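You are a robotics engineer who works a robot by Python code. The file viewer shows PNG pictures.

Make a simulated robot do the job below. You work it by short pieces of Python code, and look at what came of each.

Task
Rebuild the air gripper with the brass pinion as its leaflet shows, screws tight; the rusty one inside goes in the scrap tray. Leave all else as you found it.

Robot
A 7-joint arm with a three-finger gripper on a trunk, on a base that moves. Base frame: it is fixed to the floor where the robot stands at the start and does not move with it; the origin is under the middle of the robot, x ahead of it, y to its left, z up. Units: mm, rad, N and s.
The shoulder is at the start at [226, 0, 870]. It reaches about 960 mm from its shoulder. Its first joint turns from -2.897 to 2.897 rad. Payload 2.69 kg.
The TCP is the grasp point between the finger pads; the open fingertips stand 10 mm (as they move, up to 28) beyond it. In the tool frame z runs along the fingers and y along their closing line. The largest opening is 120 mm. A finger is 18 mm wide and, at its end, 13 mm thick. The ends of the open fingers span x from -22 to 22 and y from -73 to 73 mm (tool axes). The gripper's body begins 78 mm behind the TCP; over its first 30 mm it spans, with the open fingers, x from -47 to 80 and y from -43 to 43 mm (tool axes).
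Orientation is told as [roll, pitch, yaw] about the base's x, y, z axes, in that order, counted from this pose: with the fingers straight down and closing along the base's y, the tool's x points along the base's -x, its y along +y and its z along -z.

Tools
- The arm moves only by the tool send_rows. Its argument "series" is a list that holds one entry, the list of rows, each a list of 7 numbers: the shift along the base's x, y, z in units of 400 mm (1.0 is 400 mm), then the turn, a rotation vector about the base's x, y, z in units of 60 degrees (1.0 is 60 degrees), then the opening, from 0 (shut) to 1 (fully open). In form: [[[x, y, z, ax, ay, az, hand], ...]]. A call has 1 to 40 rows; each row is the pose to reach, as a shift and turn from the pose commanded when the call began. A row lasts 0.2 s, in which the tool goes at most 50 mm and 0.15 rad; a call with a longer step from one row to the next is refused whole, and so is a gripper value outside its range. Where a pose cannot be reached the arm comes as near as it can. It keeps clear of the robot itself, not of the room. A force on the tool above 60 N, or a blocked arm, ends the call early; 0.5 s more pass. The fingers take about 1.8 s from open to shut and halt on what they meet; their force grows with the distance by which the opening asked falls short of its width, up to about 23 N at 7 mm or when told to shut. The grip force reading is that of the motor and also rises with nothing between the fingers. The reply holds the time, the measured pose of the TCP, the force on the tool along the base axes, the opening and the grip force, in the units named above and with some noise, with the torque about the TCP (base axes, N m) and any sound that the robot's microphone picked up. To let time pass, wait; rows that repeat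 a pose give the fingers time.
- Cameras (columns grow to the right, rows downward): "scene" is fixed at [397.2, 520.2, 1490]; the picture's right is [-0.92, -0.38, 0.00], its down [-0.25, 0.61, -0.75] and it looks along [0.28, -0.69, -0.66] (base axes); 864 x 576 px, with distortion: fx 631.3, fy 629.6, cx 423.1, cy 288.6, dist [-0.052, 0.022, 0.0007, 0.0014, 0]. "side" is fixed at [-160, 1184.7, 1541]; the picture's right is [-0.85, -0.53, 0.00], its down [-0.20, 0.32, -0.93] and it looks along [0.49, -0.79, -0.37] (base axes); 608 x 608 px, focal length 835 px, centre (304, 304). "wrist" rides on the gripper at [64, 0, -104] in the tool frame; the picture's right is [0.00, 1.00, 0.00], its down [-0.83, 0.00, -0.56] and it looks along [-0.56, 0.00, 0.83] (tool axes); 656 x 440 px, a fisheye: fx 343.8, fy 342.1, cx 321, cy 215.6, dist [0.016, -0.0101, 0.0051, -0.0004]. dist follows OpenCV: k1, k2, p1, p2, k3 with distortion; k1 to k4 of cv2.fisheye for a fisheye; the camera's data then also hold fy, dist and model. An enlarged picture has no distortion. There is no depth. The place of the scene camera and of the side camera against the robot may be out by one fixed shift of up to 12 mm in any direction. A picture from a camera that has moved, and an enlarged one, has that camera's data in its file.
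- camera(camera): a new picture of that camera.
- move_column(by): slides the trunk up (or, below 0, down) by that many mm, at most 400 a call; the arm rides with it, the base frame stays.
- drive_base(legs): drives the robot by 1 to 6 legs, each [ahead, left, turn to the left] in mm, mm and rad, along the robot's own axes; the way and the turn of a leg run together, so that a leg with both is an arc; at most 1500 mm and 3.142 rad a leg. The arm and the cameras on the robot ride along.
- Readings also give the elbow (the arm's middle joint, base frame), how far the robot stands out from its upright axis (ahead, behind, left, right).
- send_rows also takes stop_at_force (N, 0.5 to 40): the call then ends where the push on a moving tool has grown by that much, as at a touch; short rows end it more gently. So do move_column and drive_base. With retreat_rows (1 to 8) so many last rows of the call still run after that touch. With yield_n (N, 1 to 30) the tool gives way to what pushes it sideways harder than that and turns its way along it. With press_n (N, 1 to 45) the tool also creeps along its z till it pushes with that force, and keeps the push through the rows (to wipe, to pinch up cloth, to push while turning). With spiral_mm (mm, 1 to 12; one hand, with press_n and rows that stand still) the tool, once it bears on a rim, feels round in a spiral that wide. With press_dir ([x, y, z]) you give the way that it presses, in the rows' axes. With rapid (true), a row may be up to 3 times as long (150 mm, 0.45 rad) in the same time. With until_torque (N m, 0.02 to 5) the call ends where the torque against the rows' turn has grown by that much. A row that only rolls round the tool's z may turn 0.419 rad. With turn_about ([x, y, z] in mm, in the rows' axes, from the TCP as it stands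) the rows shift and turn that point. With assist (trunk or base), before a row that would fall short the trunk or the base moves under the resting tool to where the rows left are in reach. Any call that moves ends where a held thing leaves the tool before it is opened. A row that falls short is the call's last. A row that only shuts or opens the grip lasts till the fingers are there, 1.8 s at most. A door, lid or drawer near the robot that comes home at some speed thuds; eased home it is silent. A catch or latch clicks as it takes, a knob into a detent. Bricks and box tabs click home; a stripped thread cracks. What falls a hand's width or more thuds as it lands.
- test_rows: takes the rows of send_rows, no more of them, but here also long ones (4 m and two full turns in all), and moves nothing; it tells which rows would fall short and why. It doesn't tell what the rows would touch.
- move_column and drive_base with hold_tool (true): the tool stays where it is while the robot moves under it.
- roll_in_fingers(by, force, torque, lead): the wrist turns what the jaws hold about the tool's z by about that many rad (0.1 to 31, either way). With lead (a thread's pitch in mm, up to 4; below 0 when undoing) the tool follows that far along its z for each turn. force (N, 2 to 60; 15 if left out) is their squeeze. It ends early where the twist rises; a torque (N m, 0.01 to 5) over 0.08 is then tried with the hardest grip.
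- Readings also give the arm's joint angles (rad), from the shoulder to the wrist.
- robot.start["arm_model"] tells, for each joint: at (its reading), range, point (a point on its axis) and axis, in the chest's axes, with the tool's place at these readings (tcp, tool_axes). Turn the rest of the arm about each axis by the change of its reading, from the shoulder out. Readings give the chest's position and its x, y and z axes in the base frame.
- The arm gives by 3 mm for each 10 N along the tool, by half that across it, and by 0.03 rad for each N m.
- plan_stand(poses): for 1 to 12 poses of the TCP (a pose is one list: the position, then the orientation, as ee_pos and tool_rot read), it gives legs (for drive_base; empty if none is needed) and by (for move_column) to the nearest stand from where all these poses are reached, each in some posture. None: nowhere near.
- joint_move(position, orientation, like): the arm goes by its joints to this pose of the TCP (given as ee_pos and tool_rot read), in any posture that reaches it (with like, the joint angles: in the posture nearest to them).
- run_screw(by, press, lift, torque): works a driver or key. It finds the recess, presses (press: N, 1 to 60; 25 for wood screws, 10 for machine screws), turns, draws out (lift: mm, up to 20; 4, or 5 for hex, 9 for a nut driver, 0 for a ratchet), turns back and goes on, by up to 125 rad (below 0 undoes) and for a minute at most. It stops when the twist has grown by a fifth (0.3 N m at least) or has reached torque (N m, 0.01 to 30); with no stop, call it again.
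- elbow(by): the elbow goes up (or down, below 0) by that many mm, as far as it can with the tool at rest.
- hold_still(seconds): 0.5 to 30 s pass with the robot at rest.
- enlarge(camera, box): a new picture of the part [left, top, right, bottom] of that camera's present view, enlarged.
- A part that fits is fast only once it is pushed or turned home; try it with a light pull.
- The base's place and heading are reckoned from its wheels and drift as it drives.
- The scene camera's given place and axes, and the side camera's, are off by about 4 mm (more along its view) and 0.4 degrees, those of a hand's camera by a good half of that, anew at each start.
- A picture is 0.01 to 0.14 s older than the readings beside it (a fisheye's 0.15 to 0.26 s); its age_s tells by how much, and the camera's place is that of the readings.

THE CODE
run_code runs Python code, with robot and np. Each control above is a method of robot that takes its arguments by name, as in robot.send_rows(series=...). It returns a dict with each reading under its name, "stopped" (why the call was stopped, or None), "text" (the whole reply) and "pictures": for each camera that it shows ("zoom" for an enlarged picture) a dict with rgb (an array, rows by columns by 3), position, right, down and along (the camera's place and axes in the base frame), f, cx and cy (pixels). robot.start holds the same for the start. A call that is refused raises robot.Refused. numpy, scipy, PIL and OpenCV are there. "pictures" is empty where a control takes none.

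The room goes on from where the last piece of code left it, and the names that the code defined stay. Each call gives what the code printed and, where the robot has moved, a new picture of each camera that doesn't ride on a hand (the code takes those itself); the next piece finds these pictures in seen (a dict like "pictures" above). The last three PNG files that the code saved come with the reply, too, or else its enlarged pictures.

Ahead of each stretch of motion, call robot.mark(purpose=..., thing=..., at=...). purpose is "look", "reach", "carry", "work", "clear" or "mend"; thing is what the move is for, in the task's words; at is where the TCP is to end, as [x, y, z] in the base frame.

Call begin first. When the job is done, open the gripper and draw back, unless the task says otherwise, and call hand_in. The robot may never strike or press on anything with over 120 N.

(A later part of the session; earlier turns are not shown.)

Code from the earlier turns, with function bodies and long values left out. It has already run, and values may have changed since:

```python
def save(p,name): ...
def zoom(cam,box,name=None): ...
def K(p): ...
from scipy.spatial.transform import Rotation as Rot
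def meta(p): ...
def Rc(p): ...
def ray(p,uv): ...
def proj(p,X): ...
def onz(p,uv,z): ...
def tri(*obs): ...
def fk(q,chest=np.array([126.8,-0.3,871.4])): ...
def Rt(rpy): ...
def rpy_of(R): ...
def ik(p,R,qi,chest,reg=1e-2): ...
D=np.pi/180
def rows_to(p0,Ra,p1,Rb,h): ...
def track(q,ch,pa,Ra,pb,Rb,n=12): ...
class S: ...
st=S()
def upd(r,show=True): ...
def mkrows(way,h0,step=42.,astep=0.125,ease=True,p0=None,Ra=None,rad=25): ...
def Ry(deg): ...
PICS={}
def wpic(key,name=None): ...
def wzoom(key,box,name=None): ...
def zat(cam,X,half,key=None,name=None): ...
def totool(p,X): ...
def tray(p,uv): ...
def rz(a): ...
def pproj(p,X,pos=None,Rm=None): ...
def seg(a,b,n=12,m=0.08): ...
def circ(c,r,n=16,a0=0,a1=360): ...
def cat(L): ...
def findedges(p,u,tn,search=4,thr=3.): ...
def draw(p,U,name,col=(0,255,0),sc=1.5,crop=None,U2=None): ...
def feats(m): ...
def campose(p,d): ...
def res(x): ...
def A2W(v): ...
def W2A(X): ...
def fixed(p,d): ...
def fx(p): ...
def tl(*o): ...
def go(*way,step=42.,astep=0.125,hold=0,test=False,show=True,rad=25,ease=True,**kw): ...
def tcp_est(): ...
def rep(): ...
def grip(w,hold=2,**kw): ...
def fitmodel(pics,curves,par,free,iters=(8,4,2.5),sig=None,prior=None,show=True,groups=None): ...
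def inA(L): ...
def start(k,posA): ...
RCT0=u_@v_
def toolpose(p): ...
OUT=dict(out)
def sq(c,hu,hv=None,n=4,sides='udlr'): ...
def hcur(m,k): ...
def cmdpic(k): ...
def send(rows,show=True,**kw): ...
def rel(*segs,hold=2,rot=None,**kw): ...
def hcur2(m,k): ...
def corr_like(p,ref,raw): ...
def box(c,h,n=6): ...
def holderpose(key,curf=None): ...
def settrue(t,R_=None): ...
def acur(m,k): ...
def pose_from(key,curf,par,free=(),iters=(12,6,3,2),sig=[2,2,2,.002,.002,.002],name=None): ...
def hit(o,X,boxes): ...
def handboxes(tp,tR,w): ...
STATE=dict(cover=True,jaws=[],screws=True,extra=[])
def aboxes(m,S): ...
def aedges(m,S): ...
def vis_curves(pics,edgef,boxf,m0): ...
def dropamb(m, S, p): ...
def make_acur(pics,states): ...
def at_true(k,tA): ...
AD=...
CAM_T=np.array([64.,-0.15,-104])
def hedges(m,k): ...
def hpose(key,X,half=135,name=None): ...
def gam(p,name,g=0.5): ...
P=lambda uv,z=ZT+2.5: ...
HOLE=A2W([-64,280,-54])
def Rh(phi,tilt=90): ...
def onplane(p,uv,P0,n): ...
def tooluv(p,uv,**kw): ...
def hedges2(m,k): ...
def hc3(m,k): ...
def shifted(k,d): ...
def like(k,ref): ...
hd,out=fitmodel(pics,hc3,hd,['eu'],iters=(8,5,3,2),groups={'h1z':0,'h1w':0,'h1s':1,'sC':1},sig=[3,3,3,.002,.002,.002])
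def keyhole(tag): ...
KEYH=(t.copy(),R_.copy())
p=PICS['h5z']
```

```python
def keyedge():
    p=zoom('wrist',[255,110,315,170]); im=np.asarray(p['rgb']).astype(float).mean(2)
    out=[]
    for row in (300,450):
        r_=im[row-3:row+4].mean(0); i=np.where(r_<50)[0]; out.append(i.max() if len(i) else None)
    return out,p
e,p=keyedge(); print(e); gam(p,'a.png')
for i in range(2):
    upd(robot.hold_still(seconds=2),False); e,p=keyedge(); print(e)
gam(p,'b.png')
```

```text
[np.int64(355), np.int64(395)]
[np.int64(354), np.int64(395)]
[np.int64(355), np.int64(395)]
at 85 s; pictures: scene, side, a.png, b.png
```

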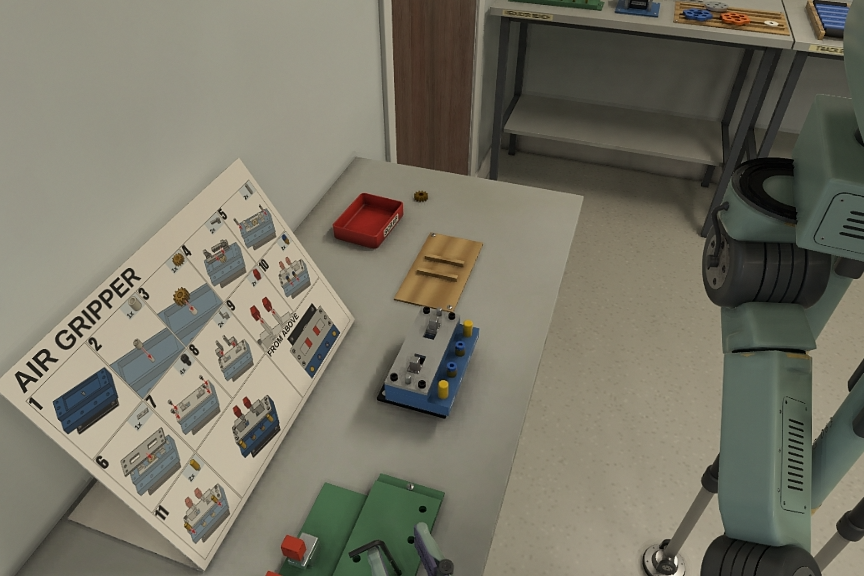

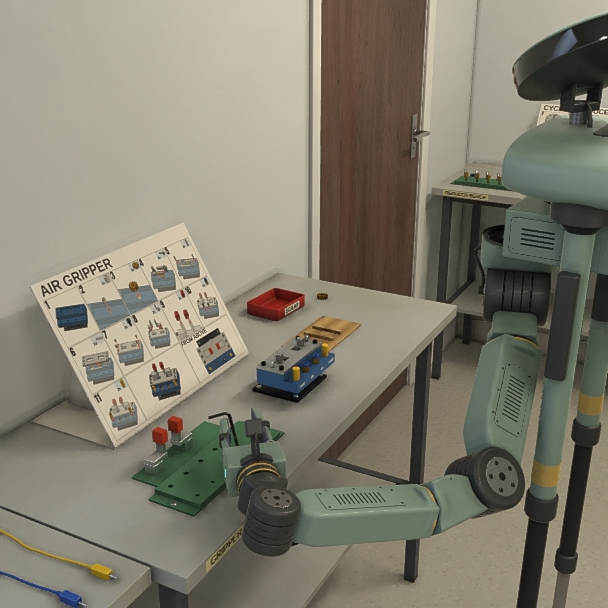

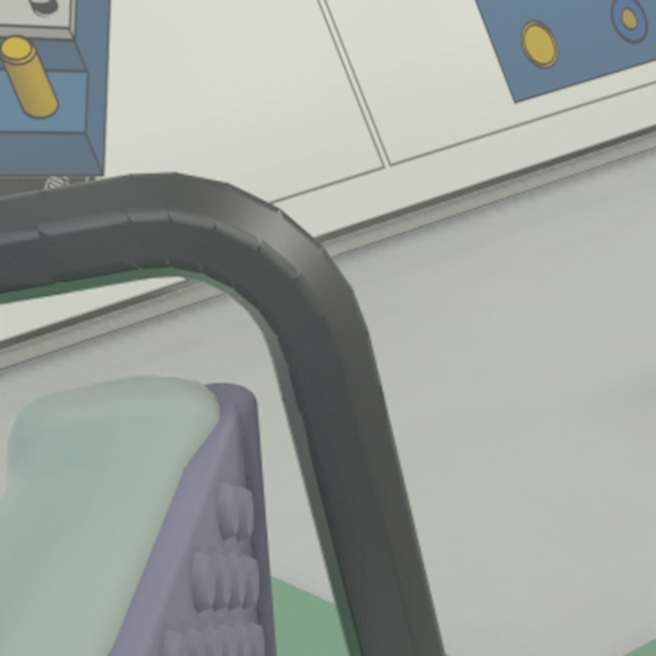

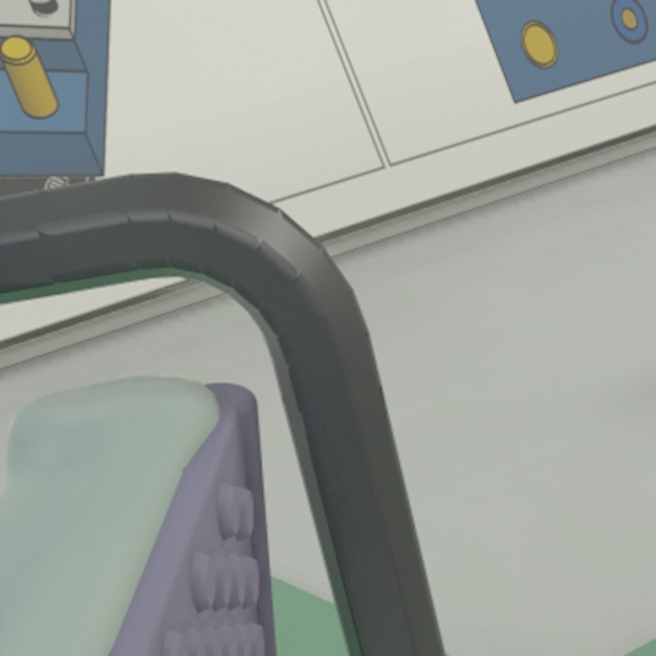

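```python
KL,KS=92.3,33.
def keypose(m): return np.array([m['kx'],m['ky'],m['kz']]),Rot.from_rotvec([m['ka'],m['kb'],m['kc']]).as_matrix()@m['R0']
def keysil(o,Rk_,cam,long_rng=(10,88),short_rng=(10,32),nl=20,ns=8):
    """silhouette edges of the key; key frame: z along the long arm, x along the short arm"""
    L=[]; c=Rk_.T@(cam-o)
    for arm,(a0,a1),n in (('l',long_rng,nl),('s',short_rng,ns)):
        if n==0: continue
        ax=np.array([0,0,1.]) if arm=='l' else np.array([1.,0,0]); e1=np.array([1.,0,0]) if arm=='l' else np.array([0,0,1.]); e2=np.array([0,1.,0])
        v=ax*(a0+a1)/2-c; side=np.cross(ax,v); cs=[2.85*(np.cos(i*np.pi/3)*e1+np.sin(i*np.pi/3)*e2) for i in range(6)]
        j=int(np.argmax([side@q_ for q_ in cs]))
        for sg in(1,-1): L.append(seg(ax*a0+sg*cs[j],ax*a1+sg*cs[j],n,0))
    X,T=cat(L); return X@Rk_.T+o,T@Rk_.T
PICS['h9w']=zat('wrist',HOLE+[0,0,45],125); PICS['h9s']=zat('scene',HOLE+[0,0,45],50); PICS['h9d']=zat('side',HOLE+[0,0,60],40)
t,R_=KEYH
pw=dict(PICS['h9w']); pw['position']=t+R_@CAM_T; pw['right'],pw['down'],pw['along']=(R_@RCT0).T
ps=like('h9s',OUT['h1s'])
se,e=tri((pw,(21,154)),(ps,(175,453))); f5,e2=tri((pw,(276,362)),(ps,(410,487))); print(e,e2)
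zk=(HOLE-(f5+2.5*R_[:,2])); zk/=np.linalg.norm(zk); o=HOLE-zk*(KL-8); xk=se-o; print(np.linalg.norm(xk),xk@zk); xk-=zk*(xk@zk); xk/=np.linalg.norm(xk)
km=dict(kx=o[0],ky=o[1],kz=o[2],ka=0,kb=0,kc=0,R0=np.array([xk,np.cross(zk,xk),zk]).T)
pics={'h9w':pw,'h9s':ps}
km,out=fitmodel(pics,lambda m,k:keysil(*keypose(m),pics[k]['position'],long_rng=(12,78)),km,['kx','ky','kz','ka','kb','kc'],iters=(12,6,3,2),groups={'h9w':0,'h9s':-1},sig=[.2,.2,.2,.001,.001,.001])
ko,kR=keypose(km); print(W2A(ko),kR.round(3),'lean',np.arccos(-kR[2,2])/D,'tip',W2A(ko+KL*kR[:,2]))
draw(out['h9w'],out['h9w']['U'],'a.png'); draw(out['h9s'],out['h9s']['U'],'b.png')
```

```text
[0.2, 0.2] [0.2, 0.2]
32.46095058941918 -1.4454113531589914
h9w n 56 / 56 med px 0.2 corr [-0.0245  0.029  -0.0566  0.0017 -0.0017  0.    ]
h9s n 56 / 56 med px 0.43 corr 
{'kx': 554.63, 'ky': 257.476, 'kz': 894.642, 'ka': -0.024, 'kb': -0.054, 'kc': 0.036}
[-50.08063988 288.8703857   28.44233958] [[ 0.696  0.712 -0.093]
 [ 0.696 -0.701 -0.157]
 [-0.177  0.045 -0.983]] lean 10.521682481879742 tip [-59.56218145 274.93551302 -62.30571655]
at 85 s; pictures: a.png, b.png
```

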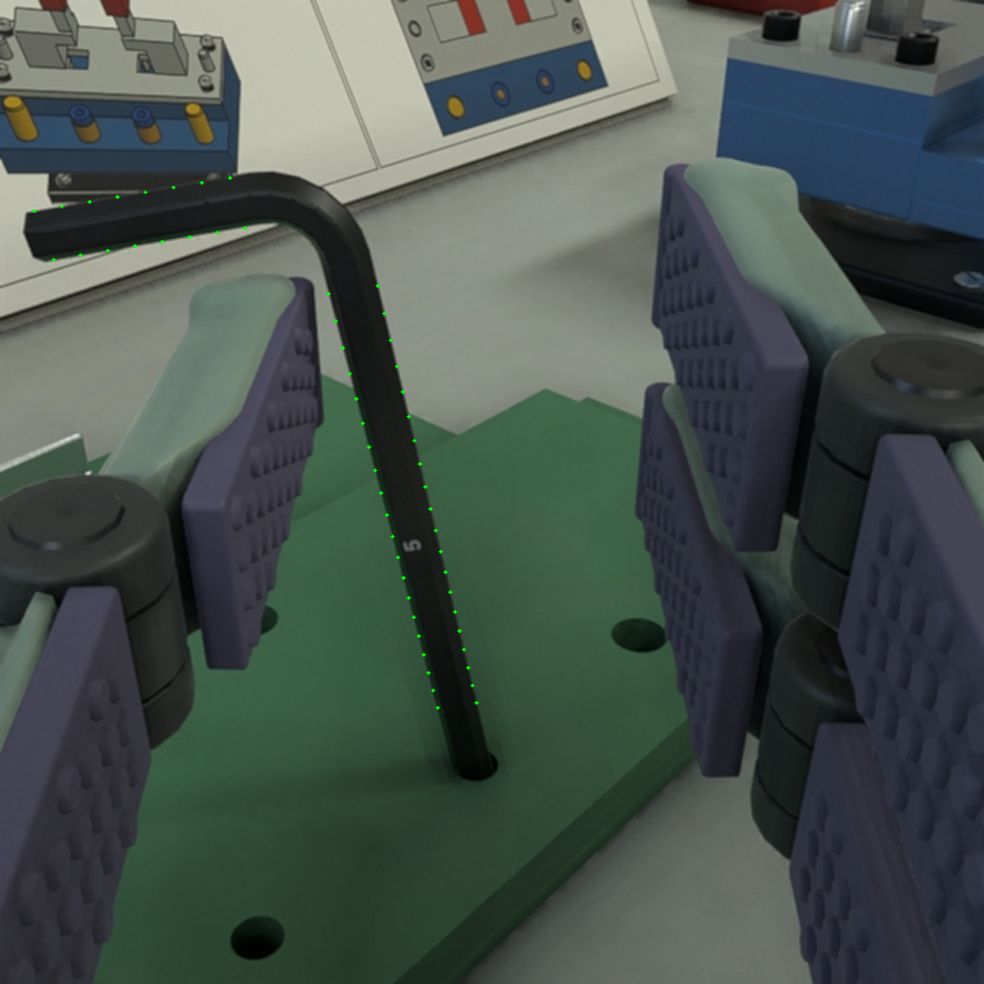

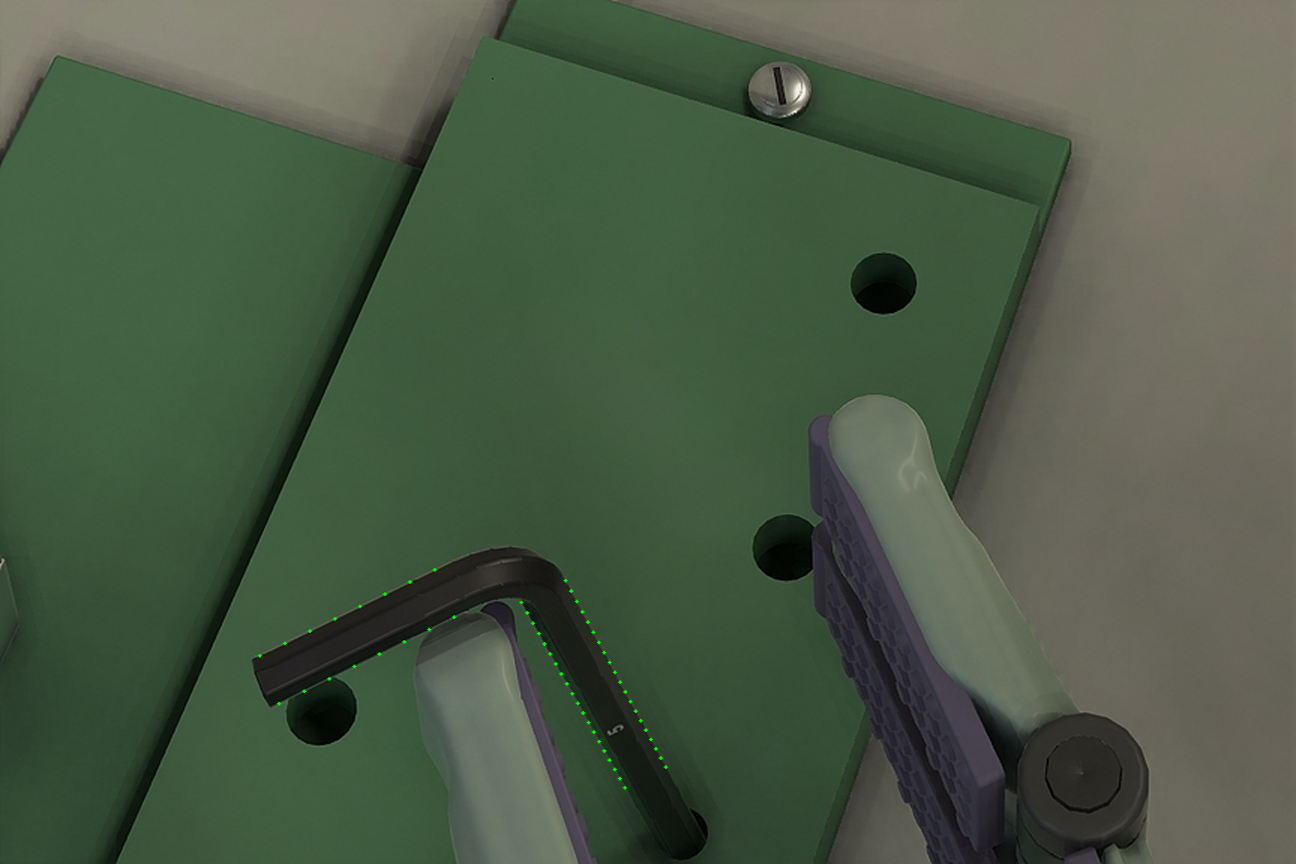

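```python
def keypose(m):
    R_=Rot.from_rotvec([m['ka'],m['kb'],m['kc']]).as_matrix()@m['R0']
    return np.array([m['kx'],m['ky'],m['kz']])-m.get('piv',0)*R_[:,2],R_
def fitkey_hole(pics,R0k,hole,groups,iters=(12,6,3,2),curf=None,sig=[.2,.2,.2,.001,.001,.001]):
    km=dict(kx=hole[0],ky=hole[1],kz=hole[2],ka=0,kb=0,kc=0,R0=R0k,piv=KL-8)
    curf=curf or (lambda m,k:keysil(*keypose(m),pics[k]['position'],long_rng=(12,80)))
    km,out=fitmodel(pics,curf,km,['kx','ky','kz','ka','kb','kc'],iters=iters,groups=groups,sig=sig,prior={'kx':(hole[0],.1),'ky':(hole[1],.1),'kz':(hole[2],.2)})
    ko,kR=keypose(km); print('corner',W2A(ko).round(2),'lean',np.arccos(-kR[2,2])/D,'dir',np.arctan2(kR[1,0],kR[0,0])/D,'out of plane',np.arcsin(kR[2,1])/D); return ko,kR,out
ko,kR,out=fitkey_hole(pics,km['R0'],HOLE+[0.3,0.3,0],{'h9w':0,'h9s':-1})
robot.mark(purpose='reach',thing='hex key, from behind',at=list(ko+kR@np.array([6.5,0,6])))
Rg=kR.copy(); pg=ko-Rg@np.array([-6.5,0,-6]); print(rpy_of(Rg)/D,pg)
t,R_=KEYH
way=[(t-28*R_[:,2],None,38),(HOLE+[-45,35,150],Rh(-15,45),34),(pg-62*Rg[:,2],Rg,28),(pg-45*Rg[:,2],Rg,26)]
go(*way,test=True)
```

```text
h9w n 56 / 56 med px 0.35 corr [-2.028e-01  1.436e-01 -1.940e-02  1.000e-04 -1.100e-03 -1.000e-04]
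h9s n 56 / 56 med px 0.53 corr 
{'kx': 541.681, 'ky': 248.087, 'kz': 812.069, 'ka': 0.016, 'kb': 0.001, 'kc': 0.006}
corner [-50.27 289.15  28.64] lean 10.932828624891052 dir 44.02413563128424 out of plane -1.280110749254957
[  -1.30344061  -10.85578942 -135.97586437] [558.11018515 261.48880103 887.72365741]
22 every row is in reach
at 85 s; pictures: scene, side
```

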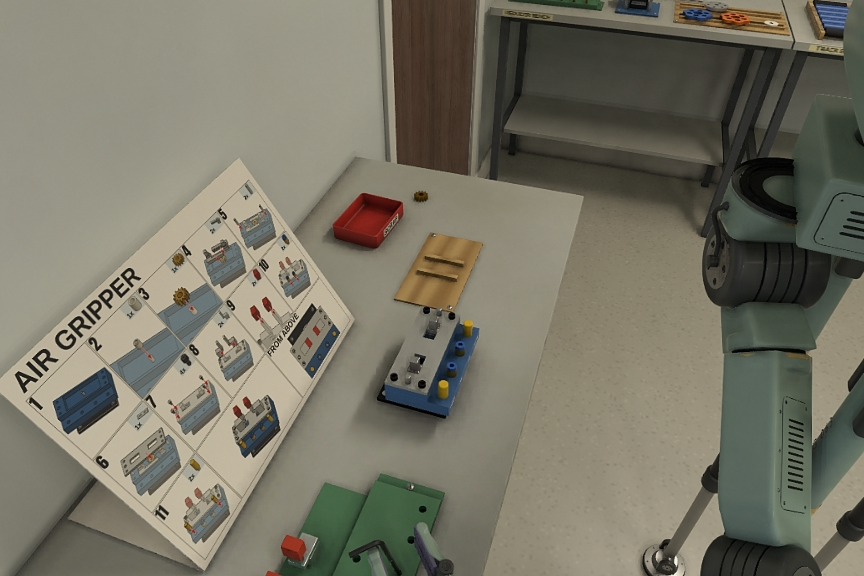

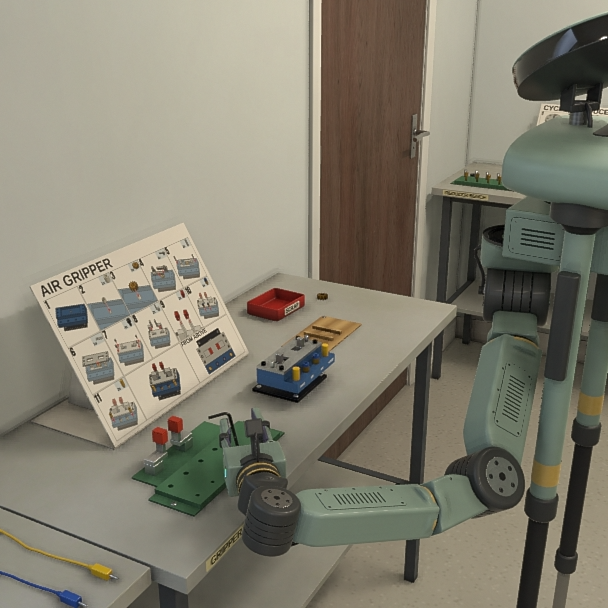

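```python
def poses_of(rows,p0,Ra): return [(p0+np.array(r[:3])*400,Rot.from_rotvec(np.array(r[3:6])*np.pi/3).as_matrix()@Ra,r[6]*120) for r in rows]
def rows_of(poses): return [[float(v) for v in np.r_[(p-st.cp)/400,Rot.from_matrix(R_@st.cR.T).as_rotvec()/(np.pi/3),np.clip(h/120,0,1)]] for p,R_,h in poses]
def chain(*parts):
    """parts: (way, dict of mkrows options)"""
    P=[];p0,Ra,h=st.cp,st.cR,st.h
    for way,kw in parts:
        Q=poses_of(mkrows(way,h,p0=p0,Ra=Ra,**kw),p0,Ra); P+=Q; p0,Ra,h=Q[-1]
    return P
def clearance(P,pts):
    out=[]
    for p,R_,h in P:
        dm=1e9
        for Rb,tb,lo,hi in handboxes(p,R_,h):
            l=(pts-tb)@Rb; dm=min(dm,np.linalg.norm(np.maximum(0,np.maximum(np.array(lo)-l,l-np.array(hi))),axis=1).min())
        out.append(round(float(dm),1))
    return out
kpts=np.array([ko+kR[:,2]*s_ for s_ in np.linspace(0,KL,30)]+[ko+kR[:,0]*s_ for s_ in np.linspace(0,KS,12)])
P=chain(([way[0]],dict(step=12,ease=False)),(way[1:],dict(step=30,astep=0.125,rad=20)))
print(clearance(P,kpts))
send(rows_of(P+[P[-1]]*2))
wpic('r1','a.png'); gam(zat('wrist',HOLE+[8,8,50],135,'r1z'),'b.png',0.7); gam(zat('side',HOLE+[0,0,70],50,'r1d'),'c.png',0.7); zat('scene',HOLE+[0,0,45],50,'r1s'); print(st.q)
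```

```text
[5.7, 14.4, 23.6, 23.9, 24.7, 26.7, 30.6, 36.0, 42.6, 49.8, 56.3, 59.6, 55.8, 50.6, 45.8, 41.3, 37.3, 33.9, 31.1, 28.9, 27.7, 27.5, 27.0, 22.1, 15.0]
t 91.0 cmdA [-39.2 297.4  65.7] eeA [-38.7 299.7  66.5] camA [-40.1 299.3  64.5] rpy [  -1.26  -10.94 -135.96] cmd [  -1.3   -10.86 -135.98] 
  FA [ 0.4 -0.2 -0.2] MA [0.   0.03 0.  ] w 26.1 g 0.0 stop None | []
[-1.628  1.843  1.525  1.358  1.234  1.848 -0.534]
at 91 s; pictures: scene, side, a.png, b.png, c.png
```

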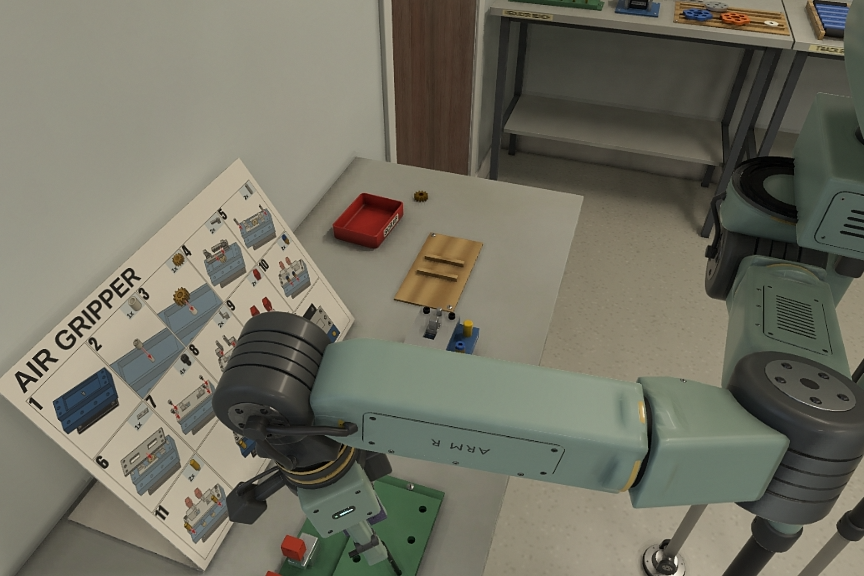

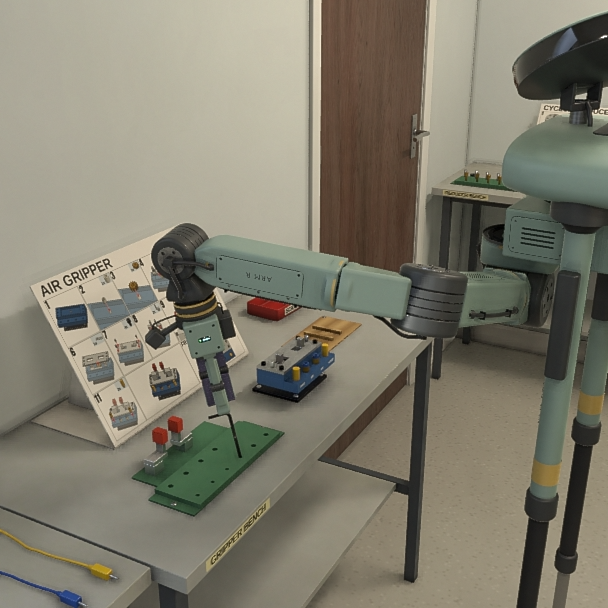

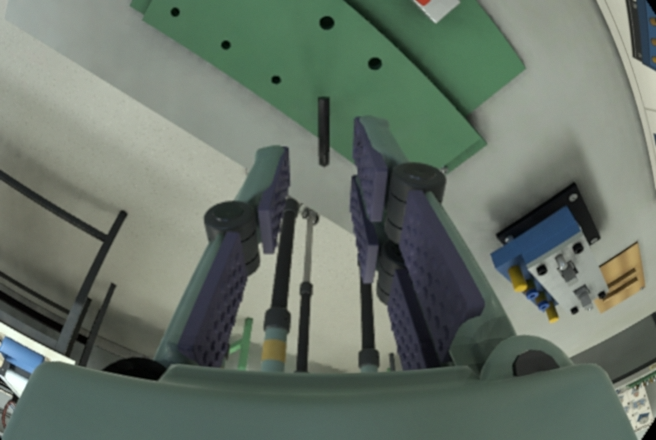

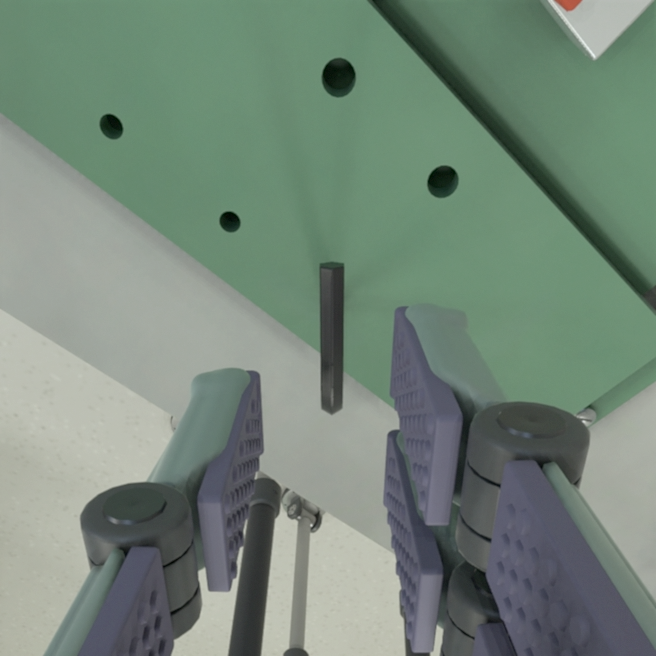

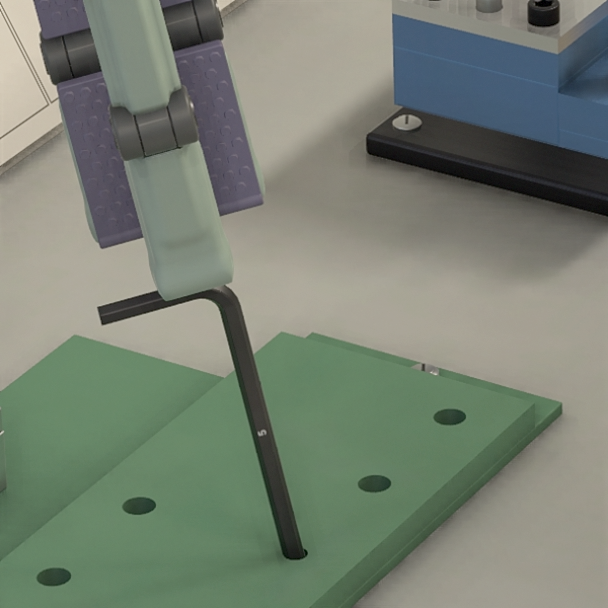

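```python
def hc4(m,k):
    sm=lambda i,n=16:circ([m['u1'],m['v0']+40*i,m['zh']],m['rs'] if i>=0 else m['rl'],n); lg=lambda i,n=16:circ([m['u2'],m['v0']+40*i,m['zh']],m['rl'],n)
    if k[-1]=='z': L=[sm(1),sm(2),lg(0),lg(1)]
    if k[-1]=='d': L=[sm(-2),sm(-1),lg(0),lg(1)]
    return inA(L)
pics={'r1z':cmdpic('r1z'),'r1d':like('r1d',OUT['d6z'])}
_,out=fitmodel(pics,hc4,hd,[],iters=(10,5,3,2),sig=[2,2,2,.002,.002,.002]); OUT.update(out)
t,R_=toolpose(out['r1z']); print('TRUE',W2A(t).round(2),(rpy_of(R_)/D).round(2)); settrue(t,R_)
pics={'r1z':out['r1z'],'r1d':out['r1d'],'h9w':pw}
def kc(m,k):
    if k=='r1z': return keysil(*keypose(m),pics[k]['position'],nl=0,short_rng=(6,31),ns=12)
    if k=='r1d': return keysil(*keypose(m),pics[k]['position'],long_rng=(12,80),short_rng=(24,32),ns=4)
    return keysil(*keypose(m),pics[k]['position'],long_rng=(12,80))
ko,kR,out=fitkey_hole(pics,kR,HOLE+[0.3,0.3,0],{'h9w':0,'r1z':-1,'r1d':-1},curf=kc,iters=(6,4,3,2),sig=[.3,.3,.3,.001,.001,.001])
print('key corner in tool',(R_.T@(ko-t)).round(2),'rot',(Rot.from_matrix(R_.T@kR).as_rotvec()/D).round(2))
Rg=kR.copy(); pg=ko-Rg@np.array([-6.5,0,-6])
go((pg-25*Rg[:,2],Rg,22),(pg,Rg,16),step=14,hold=2)
gam(zat('wrist',st.cp+st.R@[0,0,20],110,'r2z'),'b.png',0.7); gam(zat('side',HOLE+[8,8,65],30,'r2d'),'c.png',0.7)
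```

```text
r1z n 64 / 64 med px 0.11 corr [-2.4981e+00  9.6100e-02  4.7430e-01 -1.0000e-04 -5.0000e-04 -5.0000e-04]
r1d n 64 / 64 med px 0.07 corr [ 2.289e-01 -4.418e-01 -3.907e-01  4.000e-04 -3.000e-04 -4.000e-04]
TRUE [-41.72 297.67  66.13] [  -1.25  -10.91 -136.  ]
r1z n 24 / 24 med px 0.16 corr 
r1d n 48 / 48 med px 0.28 corr 
h9w n 56 / 56 med px 0.33 corr [-5.860e-01  3.384e-01  2.531e-01 -0.000e+00 -0.000e+00 -1.000e-04]
{'kx': 541.787, 'ky': 248.087, 'kz': 812.369, 'ka': 0.001, 'kb': -0.002, 'kc': 0.01}
corner [-50.46 289.21  28.98] lean 10.7888518228843 dir 44.56539787359932 out of plane -1.2177805626788492
key corner in tool [-4.89  1.63 38.76] rot [-0.12  0.18 -0.55]
t 93.1 cmdA [-46.6 292.8  21.9] eeA [-45.  294.1  23.6] camA [-44.9 294.6  21.3] rpy [  -1.26  -10.54 -135.39] cmd [  -1.24  -10.72 -135.43] 
  FA [0.2 0.3 0.1] MA [0.01 0.01 0.01] w 16.0 g 0.1 stop None | []
at 93 s; pictures: scene, side, b.png, c.png
```

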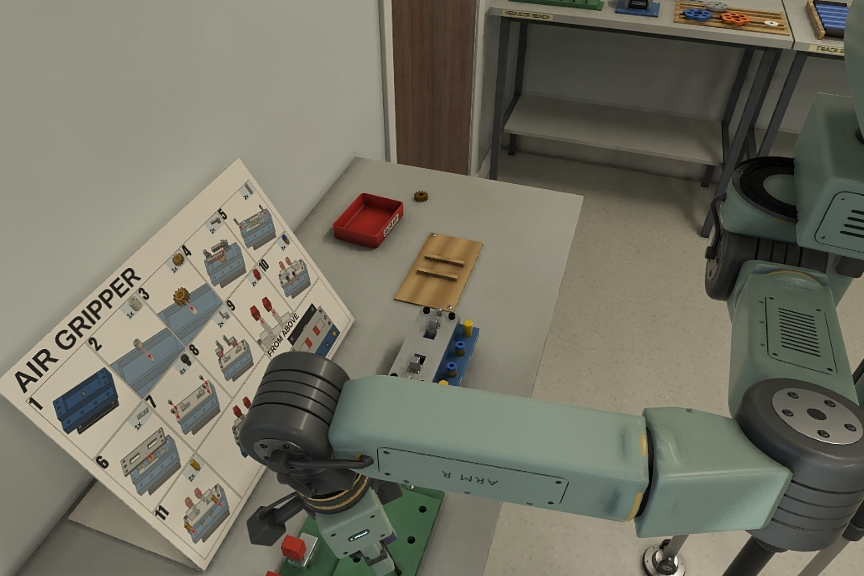

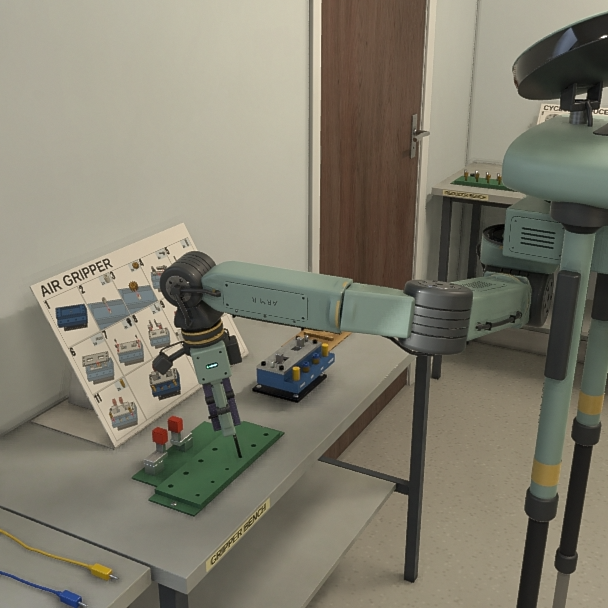

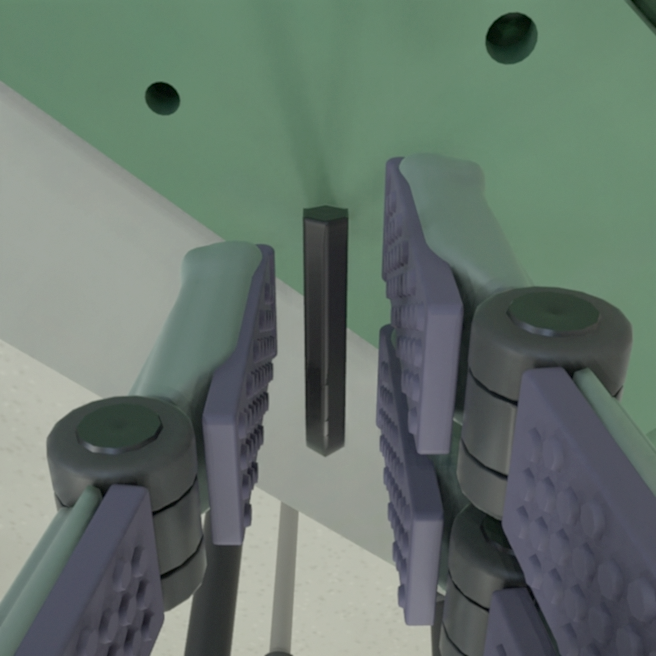

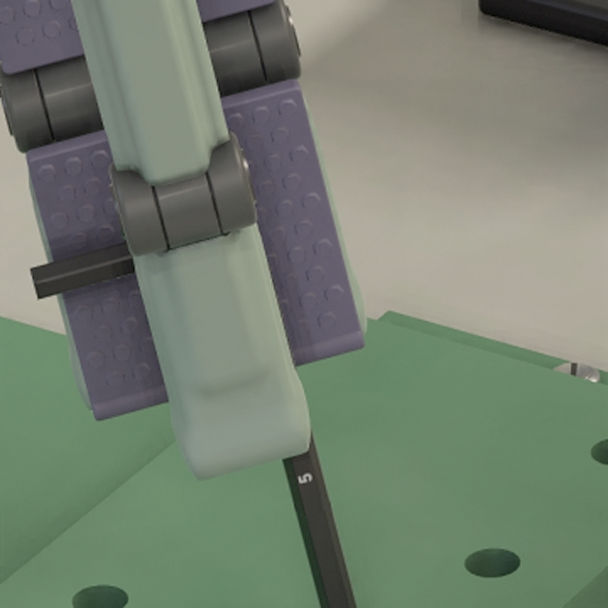

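```python
sd=like('r2d',OUT['r1d']); T_,R_=st.cp,st.cR
def ty(uv,y): return (R_.T@(onplane(sd,uv,T_+R_[:,1]*y,R_[:,1])-T_)).round(2)
print('pad corners',ty((96,419),8.5),ty((364,347),8.5),'pad tops',ty((28,152),8.5),ty((299,82),8.5))
print('key long',ty((301,470),-0.4),ty((338,600),-0.4),'short end',ty((34,283),-0.4))
p=PICS['r2z']; print('wrist short end',tooluv(p,(325,213),z=-6).round(2),tooluv(p,(325,400),z=-6).round(2),'pad edge',tooluv(p,(390,159),y=8.3).round(2),tooluv(p,(272,248),y=-8.3).round(2))
```

```text
pad corners [22.7   8.5  24.96] [-20.81   8.5   25.45] pad tops [ 22.16   8.5  -23.92] [-21.11   8.5  -23.16]
key long [-6.29 -0.4  38.69] [-6.82 -0.4  63.34] short end [26.37 -0.4  -6.25]
wrist short end [27.3  -0.26 -6.  ] [ 3.31 -0.18 -6.  ] pad edge [25.41  8.3  19.06] [ 8.73 -8.3  28.79]
at 93 s; pictures: none, as the robot has not moved
```

```python
go((st.cp+st.cR@np.array([-0.5,-0.2,8]),None,12),step=4,hold=1)
grip(0)
gam(zat('wrist',st.cp+st.R@[0,0,20],110,'r3z'),'b.png',0.7); gam(zat('side',HOLE+[8,8,50],36,'r3d'),'c.png',0.7)
```

```text
t 94.4 cmdA [-48.3 291.7  14.1] eeA [-46.6 293.8  15.7] camA [-46.9 292.5  13.5] rpy [  -1.26  -10.54 -135.5 ] cmd [  -1.24  -10.72 -135.43] 
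  FA [ 0.  -1.4  0.4] MA [ 0.    0.   -0.01] w 13.2 g 0.2 stop None | []
t 95.6 cmdA [-48.3 291.7  14.1] eeA [-46.7 293.9  15.5] camA [-46.7 292.4  13.3] rpy [  -1.26  -10.54 -135.39] cmd [  -1.24  -10.72 -135.43] 
  FA [-0.1 -0.1  0.1] MA [ 0.01 -0.01  0.  ] w 5.2 g 21.3 stop None | []
at 96 s; pictures: scene, side, b.png, c.png
```

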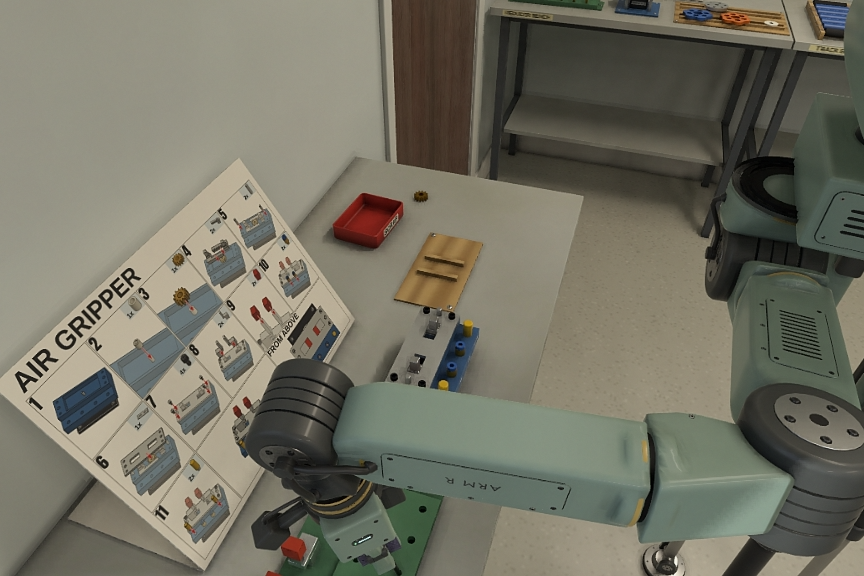

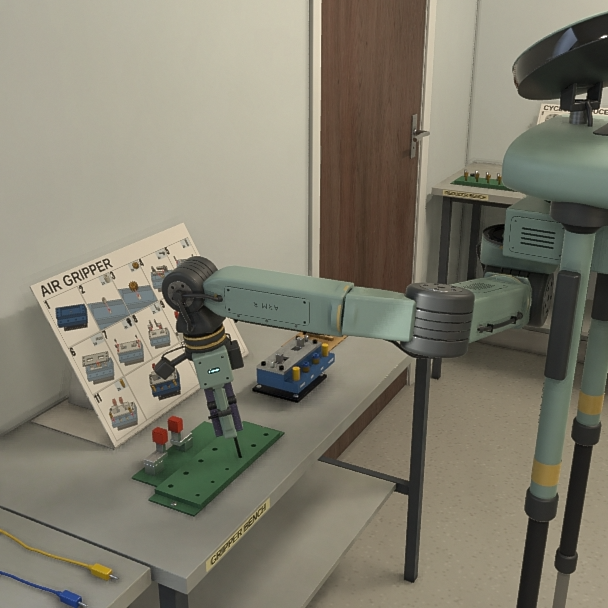

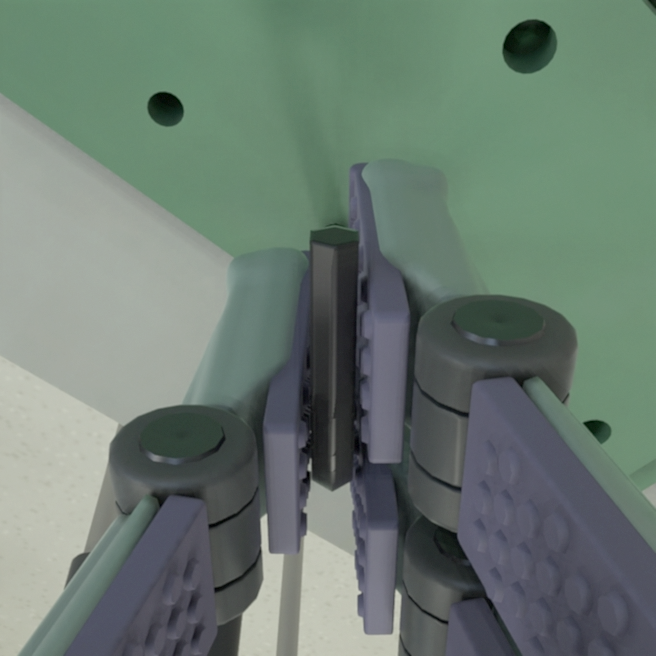

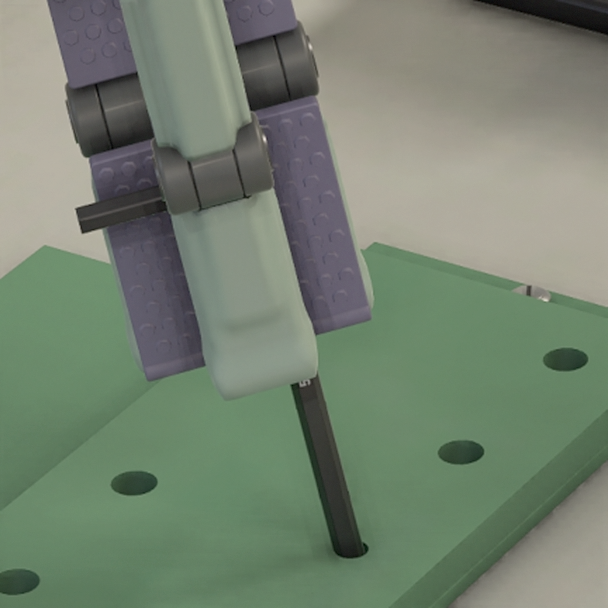

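```python
def hc5(m,k):
    sm=lambda i,n=16:circ([m['u1'],m['v0']+40*i,m['zh']],m['rs'] if i>=0 else m['rl'],n); lg=lambda i,n=16:circ([m['u2'],m['v0']+40*i,m['zh']],m['rl'],n)
    return inA([sm(1,24),lg(0,24),seg([m['eu'],305,m['zh']],[m['eu'],335,m['zh']],8)] if k[-1]=='z' else [sm(-2),sm(-1),lg(0)])
pics={'r3z':cmdpic('r3z'),'r3d':like('r3d',OUT['r1d'])}
_,out=fitmodel(pics,hc5,hd,[],iters=(12,6,3,2),sig=[2,2,2,.002,.002,.002]); OUT.update(out)
t,R_=toolpose(out['r3z']); print('TRUE',W2A(t).round(2),(rpy_of(R_)/D).round(2)); settrue(t,R_)
sd=out['r3d']; T_=t
print('pad corners',ty((147,381),3),ty((371,319),3)); a1=ty((309,400),0);a2=ty((346,540),0); print('long',a1,a2,'short end',ty((79,220),0))
print('hole in tool',(R_.T@(HOLE-t)).round(2)); p=PICS['r3z']; print('wrist short end',tooluv(p,(334,236),z=-14).round(2),tooluv(p,(332,400),z=-14).round(2))
KREG=(t.copy(),R_.copy())
```

```text
r3z n 56 / 56 med px 0.25 corr [-8.331e-01 -4.574e-01  2.087e-01 -5.000e-04 -1.500e-03 -4.000e-04]
r3d n 48 / 48 med px 0.1 corr [ 1.410e-01  6.810e-02  2.545e-01 -1.000e-04 -2.000e-04  0.000e+00]
TRUE [-49.19 291.34  14.34] [  -1.17  -10.56 -135.53]
pad corners [23.47  3.   24.71] [-20.18   3.    24.71]
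long [-5.06 -0.   36.34] [-5.32  0.   68.21] short end [ 27.97   0.   -14.01]
hole in tool [-5.78  0.33 70.61]
wrist short end [ 28.24   0.03 -14.  ] [  8.69  -0.1  -14.  ]
at 96 s; pictures: none, as the robot has not moved
```

```python
KT2=np.array([-5.3,0,78.4])
def tipto(XA,R_): return A2W(XA)-R_@KT2
robot.mark(purpose='carry',thing='hex key to the first cover screw',at=list(tipto([-19,66,13],Ry(93.6))))
Rs=Ry(93.6)
P=chain(([(st.cp-14*st.cR[:,2],None,0)],dict(step=4,ease=False)),([(tipto([-55,250,-5],Ry(200)),Ry(200)),(tipto([-25,100,38],Ry(110)),Ry(110)),(tipto([-19,66,30],Rs),Rs),(tipto([-19,66,13],Rs),Rs)],dict(step=36,astep=0.13,rad=15)))
print(len(P)); send(rows_of(P+[P[-1]]*2))
STATE.update(jaws=[])
def apose(key,X=(-10,25,0),half=130,S=None,name=None,iters=(14,7,3,2),fresh=True):
    if fresh: zat('wrist',A2W(X),half,key)
    pics={key:cmdpic(key)}
    _,out=fitmodel(pics,make_acur(pics,{key:S or STATE}),AD,[],iters=iters,sig=[2,2,2,.002,.002,.002])
    t,R_=toolpose(out[key]); print('TRUE',W2A(t).round(2),(rpy_of(R_)/D).round(2)); OUT.update(out)
    if name: draw(out[key],out[key]['U'],name)
    return t,R_
t,R_=apose('t1',name='a.png'); print('tip',W2A(t+R_@KT2).round(2))
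def spic(XA,half,name,key=None,cam='scene',U=None,g=0.7):
    p=fx(zat(cam,A2W(XA),half,key)); q=dict(p); q['rgb']=(255*(np.asarray(p['rgb'])/255.)**g)
    draw(q,None if U is None else pproj(p,U),name,sc=1); return p
def keyring(t,R_,KT=None): 
    KT=KT2 if KT is None else KT
    return np.array([t+R_@(KT+[2.8*np.cos(i*np.pi/3),2.8*np.sin(i*np.pi/3),0]) for i in range(6)])
sp=spic([-19,66,15],24,'b.png',U=np.vstack([keyring(t,R_),inA([circ([-19,66,6],5,12)])[0]]))
dp=spic([-19,66,15],26,'c.png',cam='side',U=np.vstack([keyring(t,R_),inA([circ([-19,66,6],5,12)])[0]]))
```

```text
25
t 101.1 cmdA [-19.   60.7  91.4] eeA [-16.2  63.2  92.1] camA [-15.8  60.7  91.7] rpy [-3.400e-01  6.000e-02  9.374e+01] cmd [ 0.   0.  93.6] 
  FA [ 0.6 -0.3 -0.6] MA [ 0.01 -0.01  0.  ] w 5.2 g 21.7 stop None | []
t1 n 121 / 236 med px 0.16 corr [ 1.4313e+00  1.9318e+00 -2.3400e-02 -6.0000e-04  2.0000e-04  3.0000e-03]
TRUE [-17.45  62.72  91.49] [-2.400e-01 -5.000e-02  9.356e+01]
tip [-17.12  68.08  13.09]
at 101 s; pictures: scene, side, a.png, b.png, c.png
```

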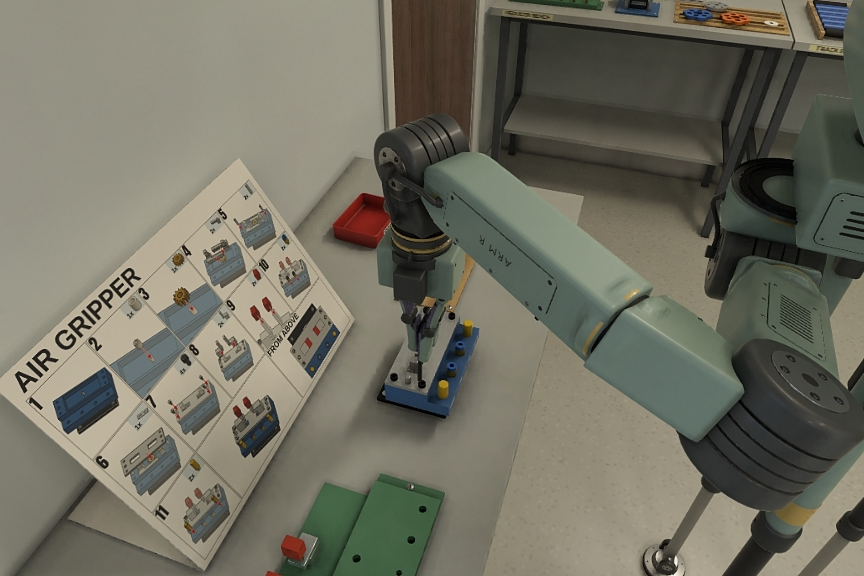

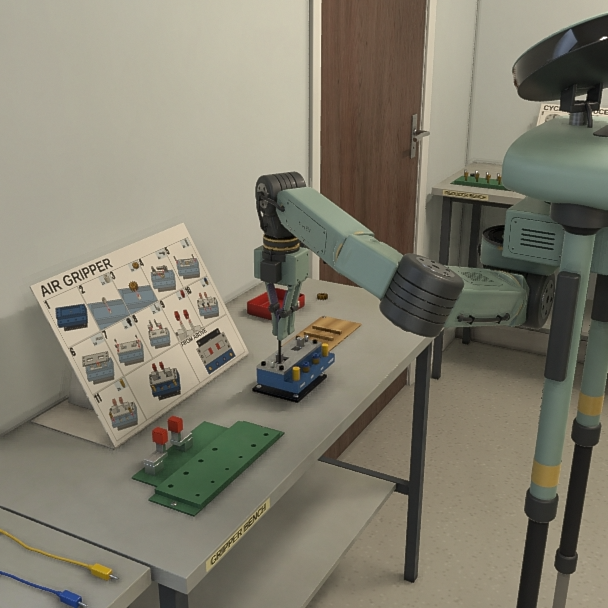

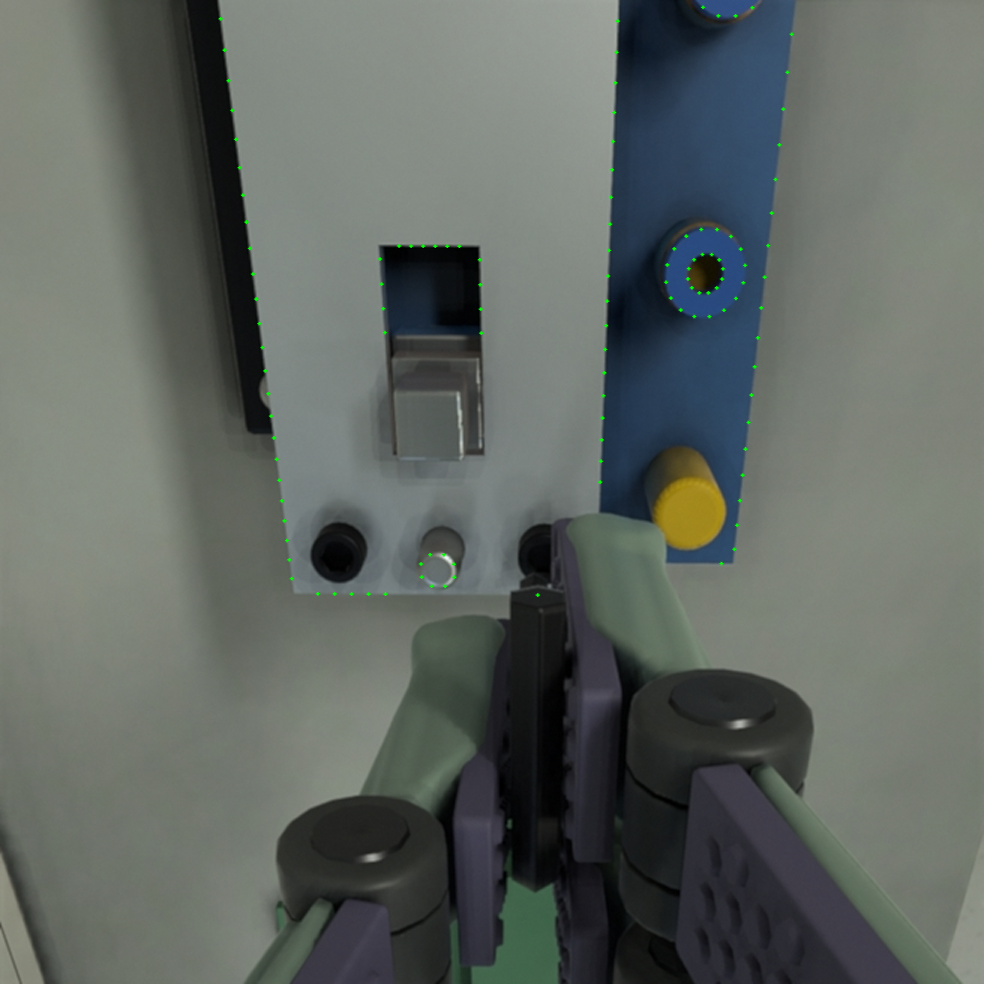

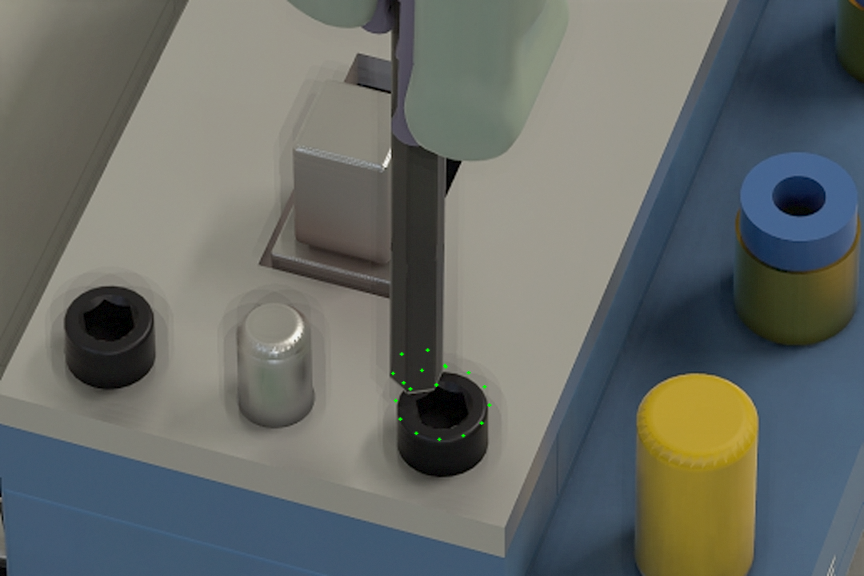

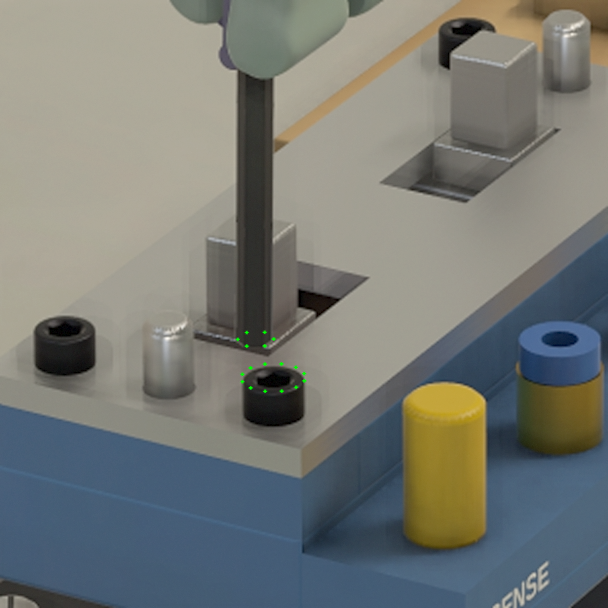

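```python
settrue(t,R_); KT2=np.array([-5.4,-0.1,79.1])
go((tipto([-19,66,10.8],Rs),Rs),step=2,hold=2)
t,R_=apose('t2'); print('tip',W2A(t+R_@KT2).round(2)); settrue(t,R_)
robot.mark(purpose='work',thing='undo the near-left cover screw',at=list(st.cp))
r=robot.run_screw(by=-6.3,press=10,lift=5); upd(r,False); st.cp=tcp_est(); st.cR=st.R.copy(); print(r['text'])
sp=spic([-19,66,25],34,'b.png'); dp=spic([-19,66,40],45,'c.png',cam='side'); wpic('t3','a.png')
```

```text
t 102.4 cmdA [-19.1  60.6  89.9] eeA [-18.9  60.4  90.3] camA [-17.7  61.6  89.3] rpy [6.000e-02 1.100e-01 9.374e+01] cmd [ 0.   0.  93.6] 
  FA [ 0.3  0.2 -0.4] MA [-0.03  0.   -0.02] w 5.2 g 21.4 stop None | []
t2 n 129 / 234 med px 0.22 corr [-2.988e-01  6.756e-01 -2.149e-01 -5.000e-04 -1.400e-03  1.600e-03]
TRUE [-19.31  61.34  89.72] [9.000e-02 8.000e-02 9.365e+01]
tip [-19.34  66.62  10.61]
time_s: 156.3
ee_pos: [602.9, 38.0, 953.2]
tool_rot: [0.003, 0.098, 0.897]
force: [0.2, -0.2, -0.2]
moment: [0.02, -0.02, -0.04]
gripper_width: 5.2
grip_force: 21.9
joint angles: [-1.592, 1.925, 1.361, 1.929, 1.073, 1.66, 1.848]
elbow: [275.0, 163.6, 1152.7]
trunk travel left (down, up): [-598.0, 15.0]
robot x, y, heading: [19.9, -171.8, -0.004]
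stands out: [647.0, 306.0, 409.0, 306.0]
chest position: [146.4, -170.9, 1021.0]
chest axes: [[1.0, -0.003, 0.0], [0.003, 1.0, 0.0], [0.0, 0.0, 1.0]]
turned: -2.985
at 156 s; pictures: scene, side, b.png, c.png, a.png
```

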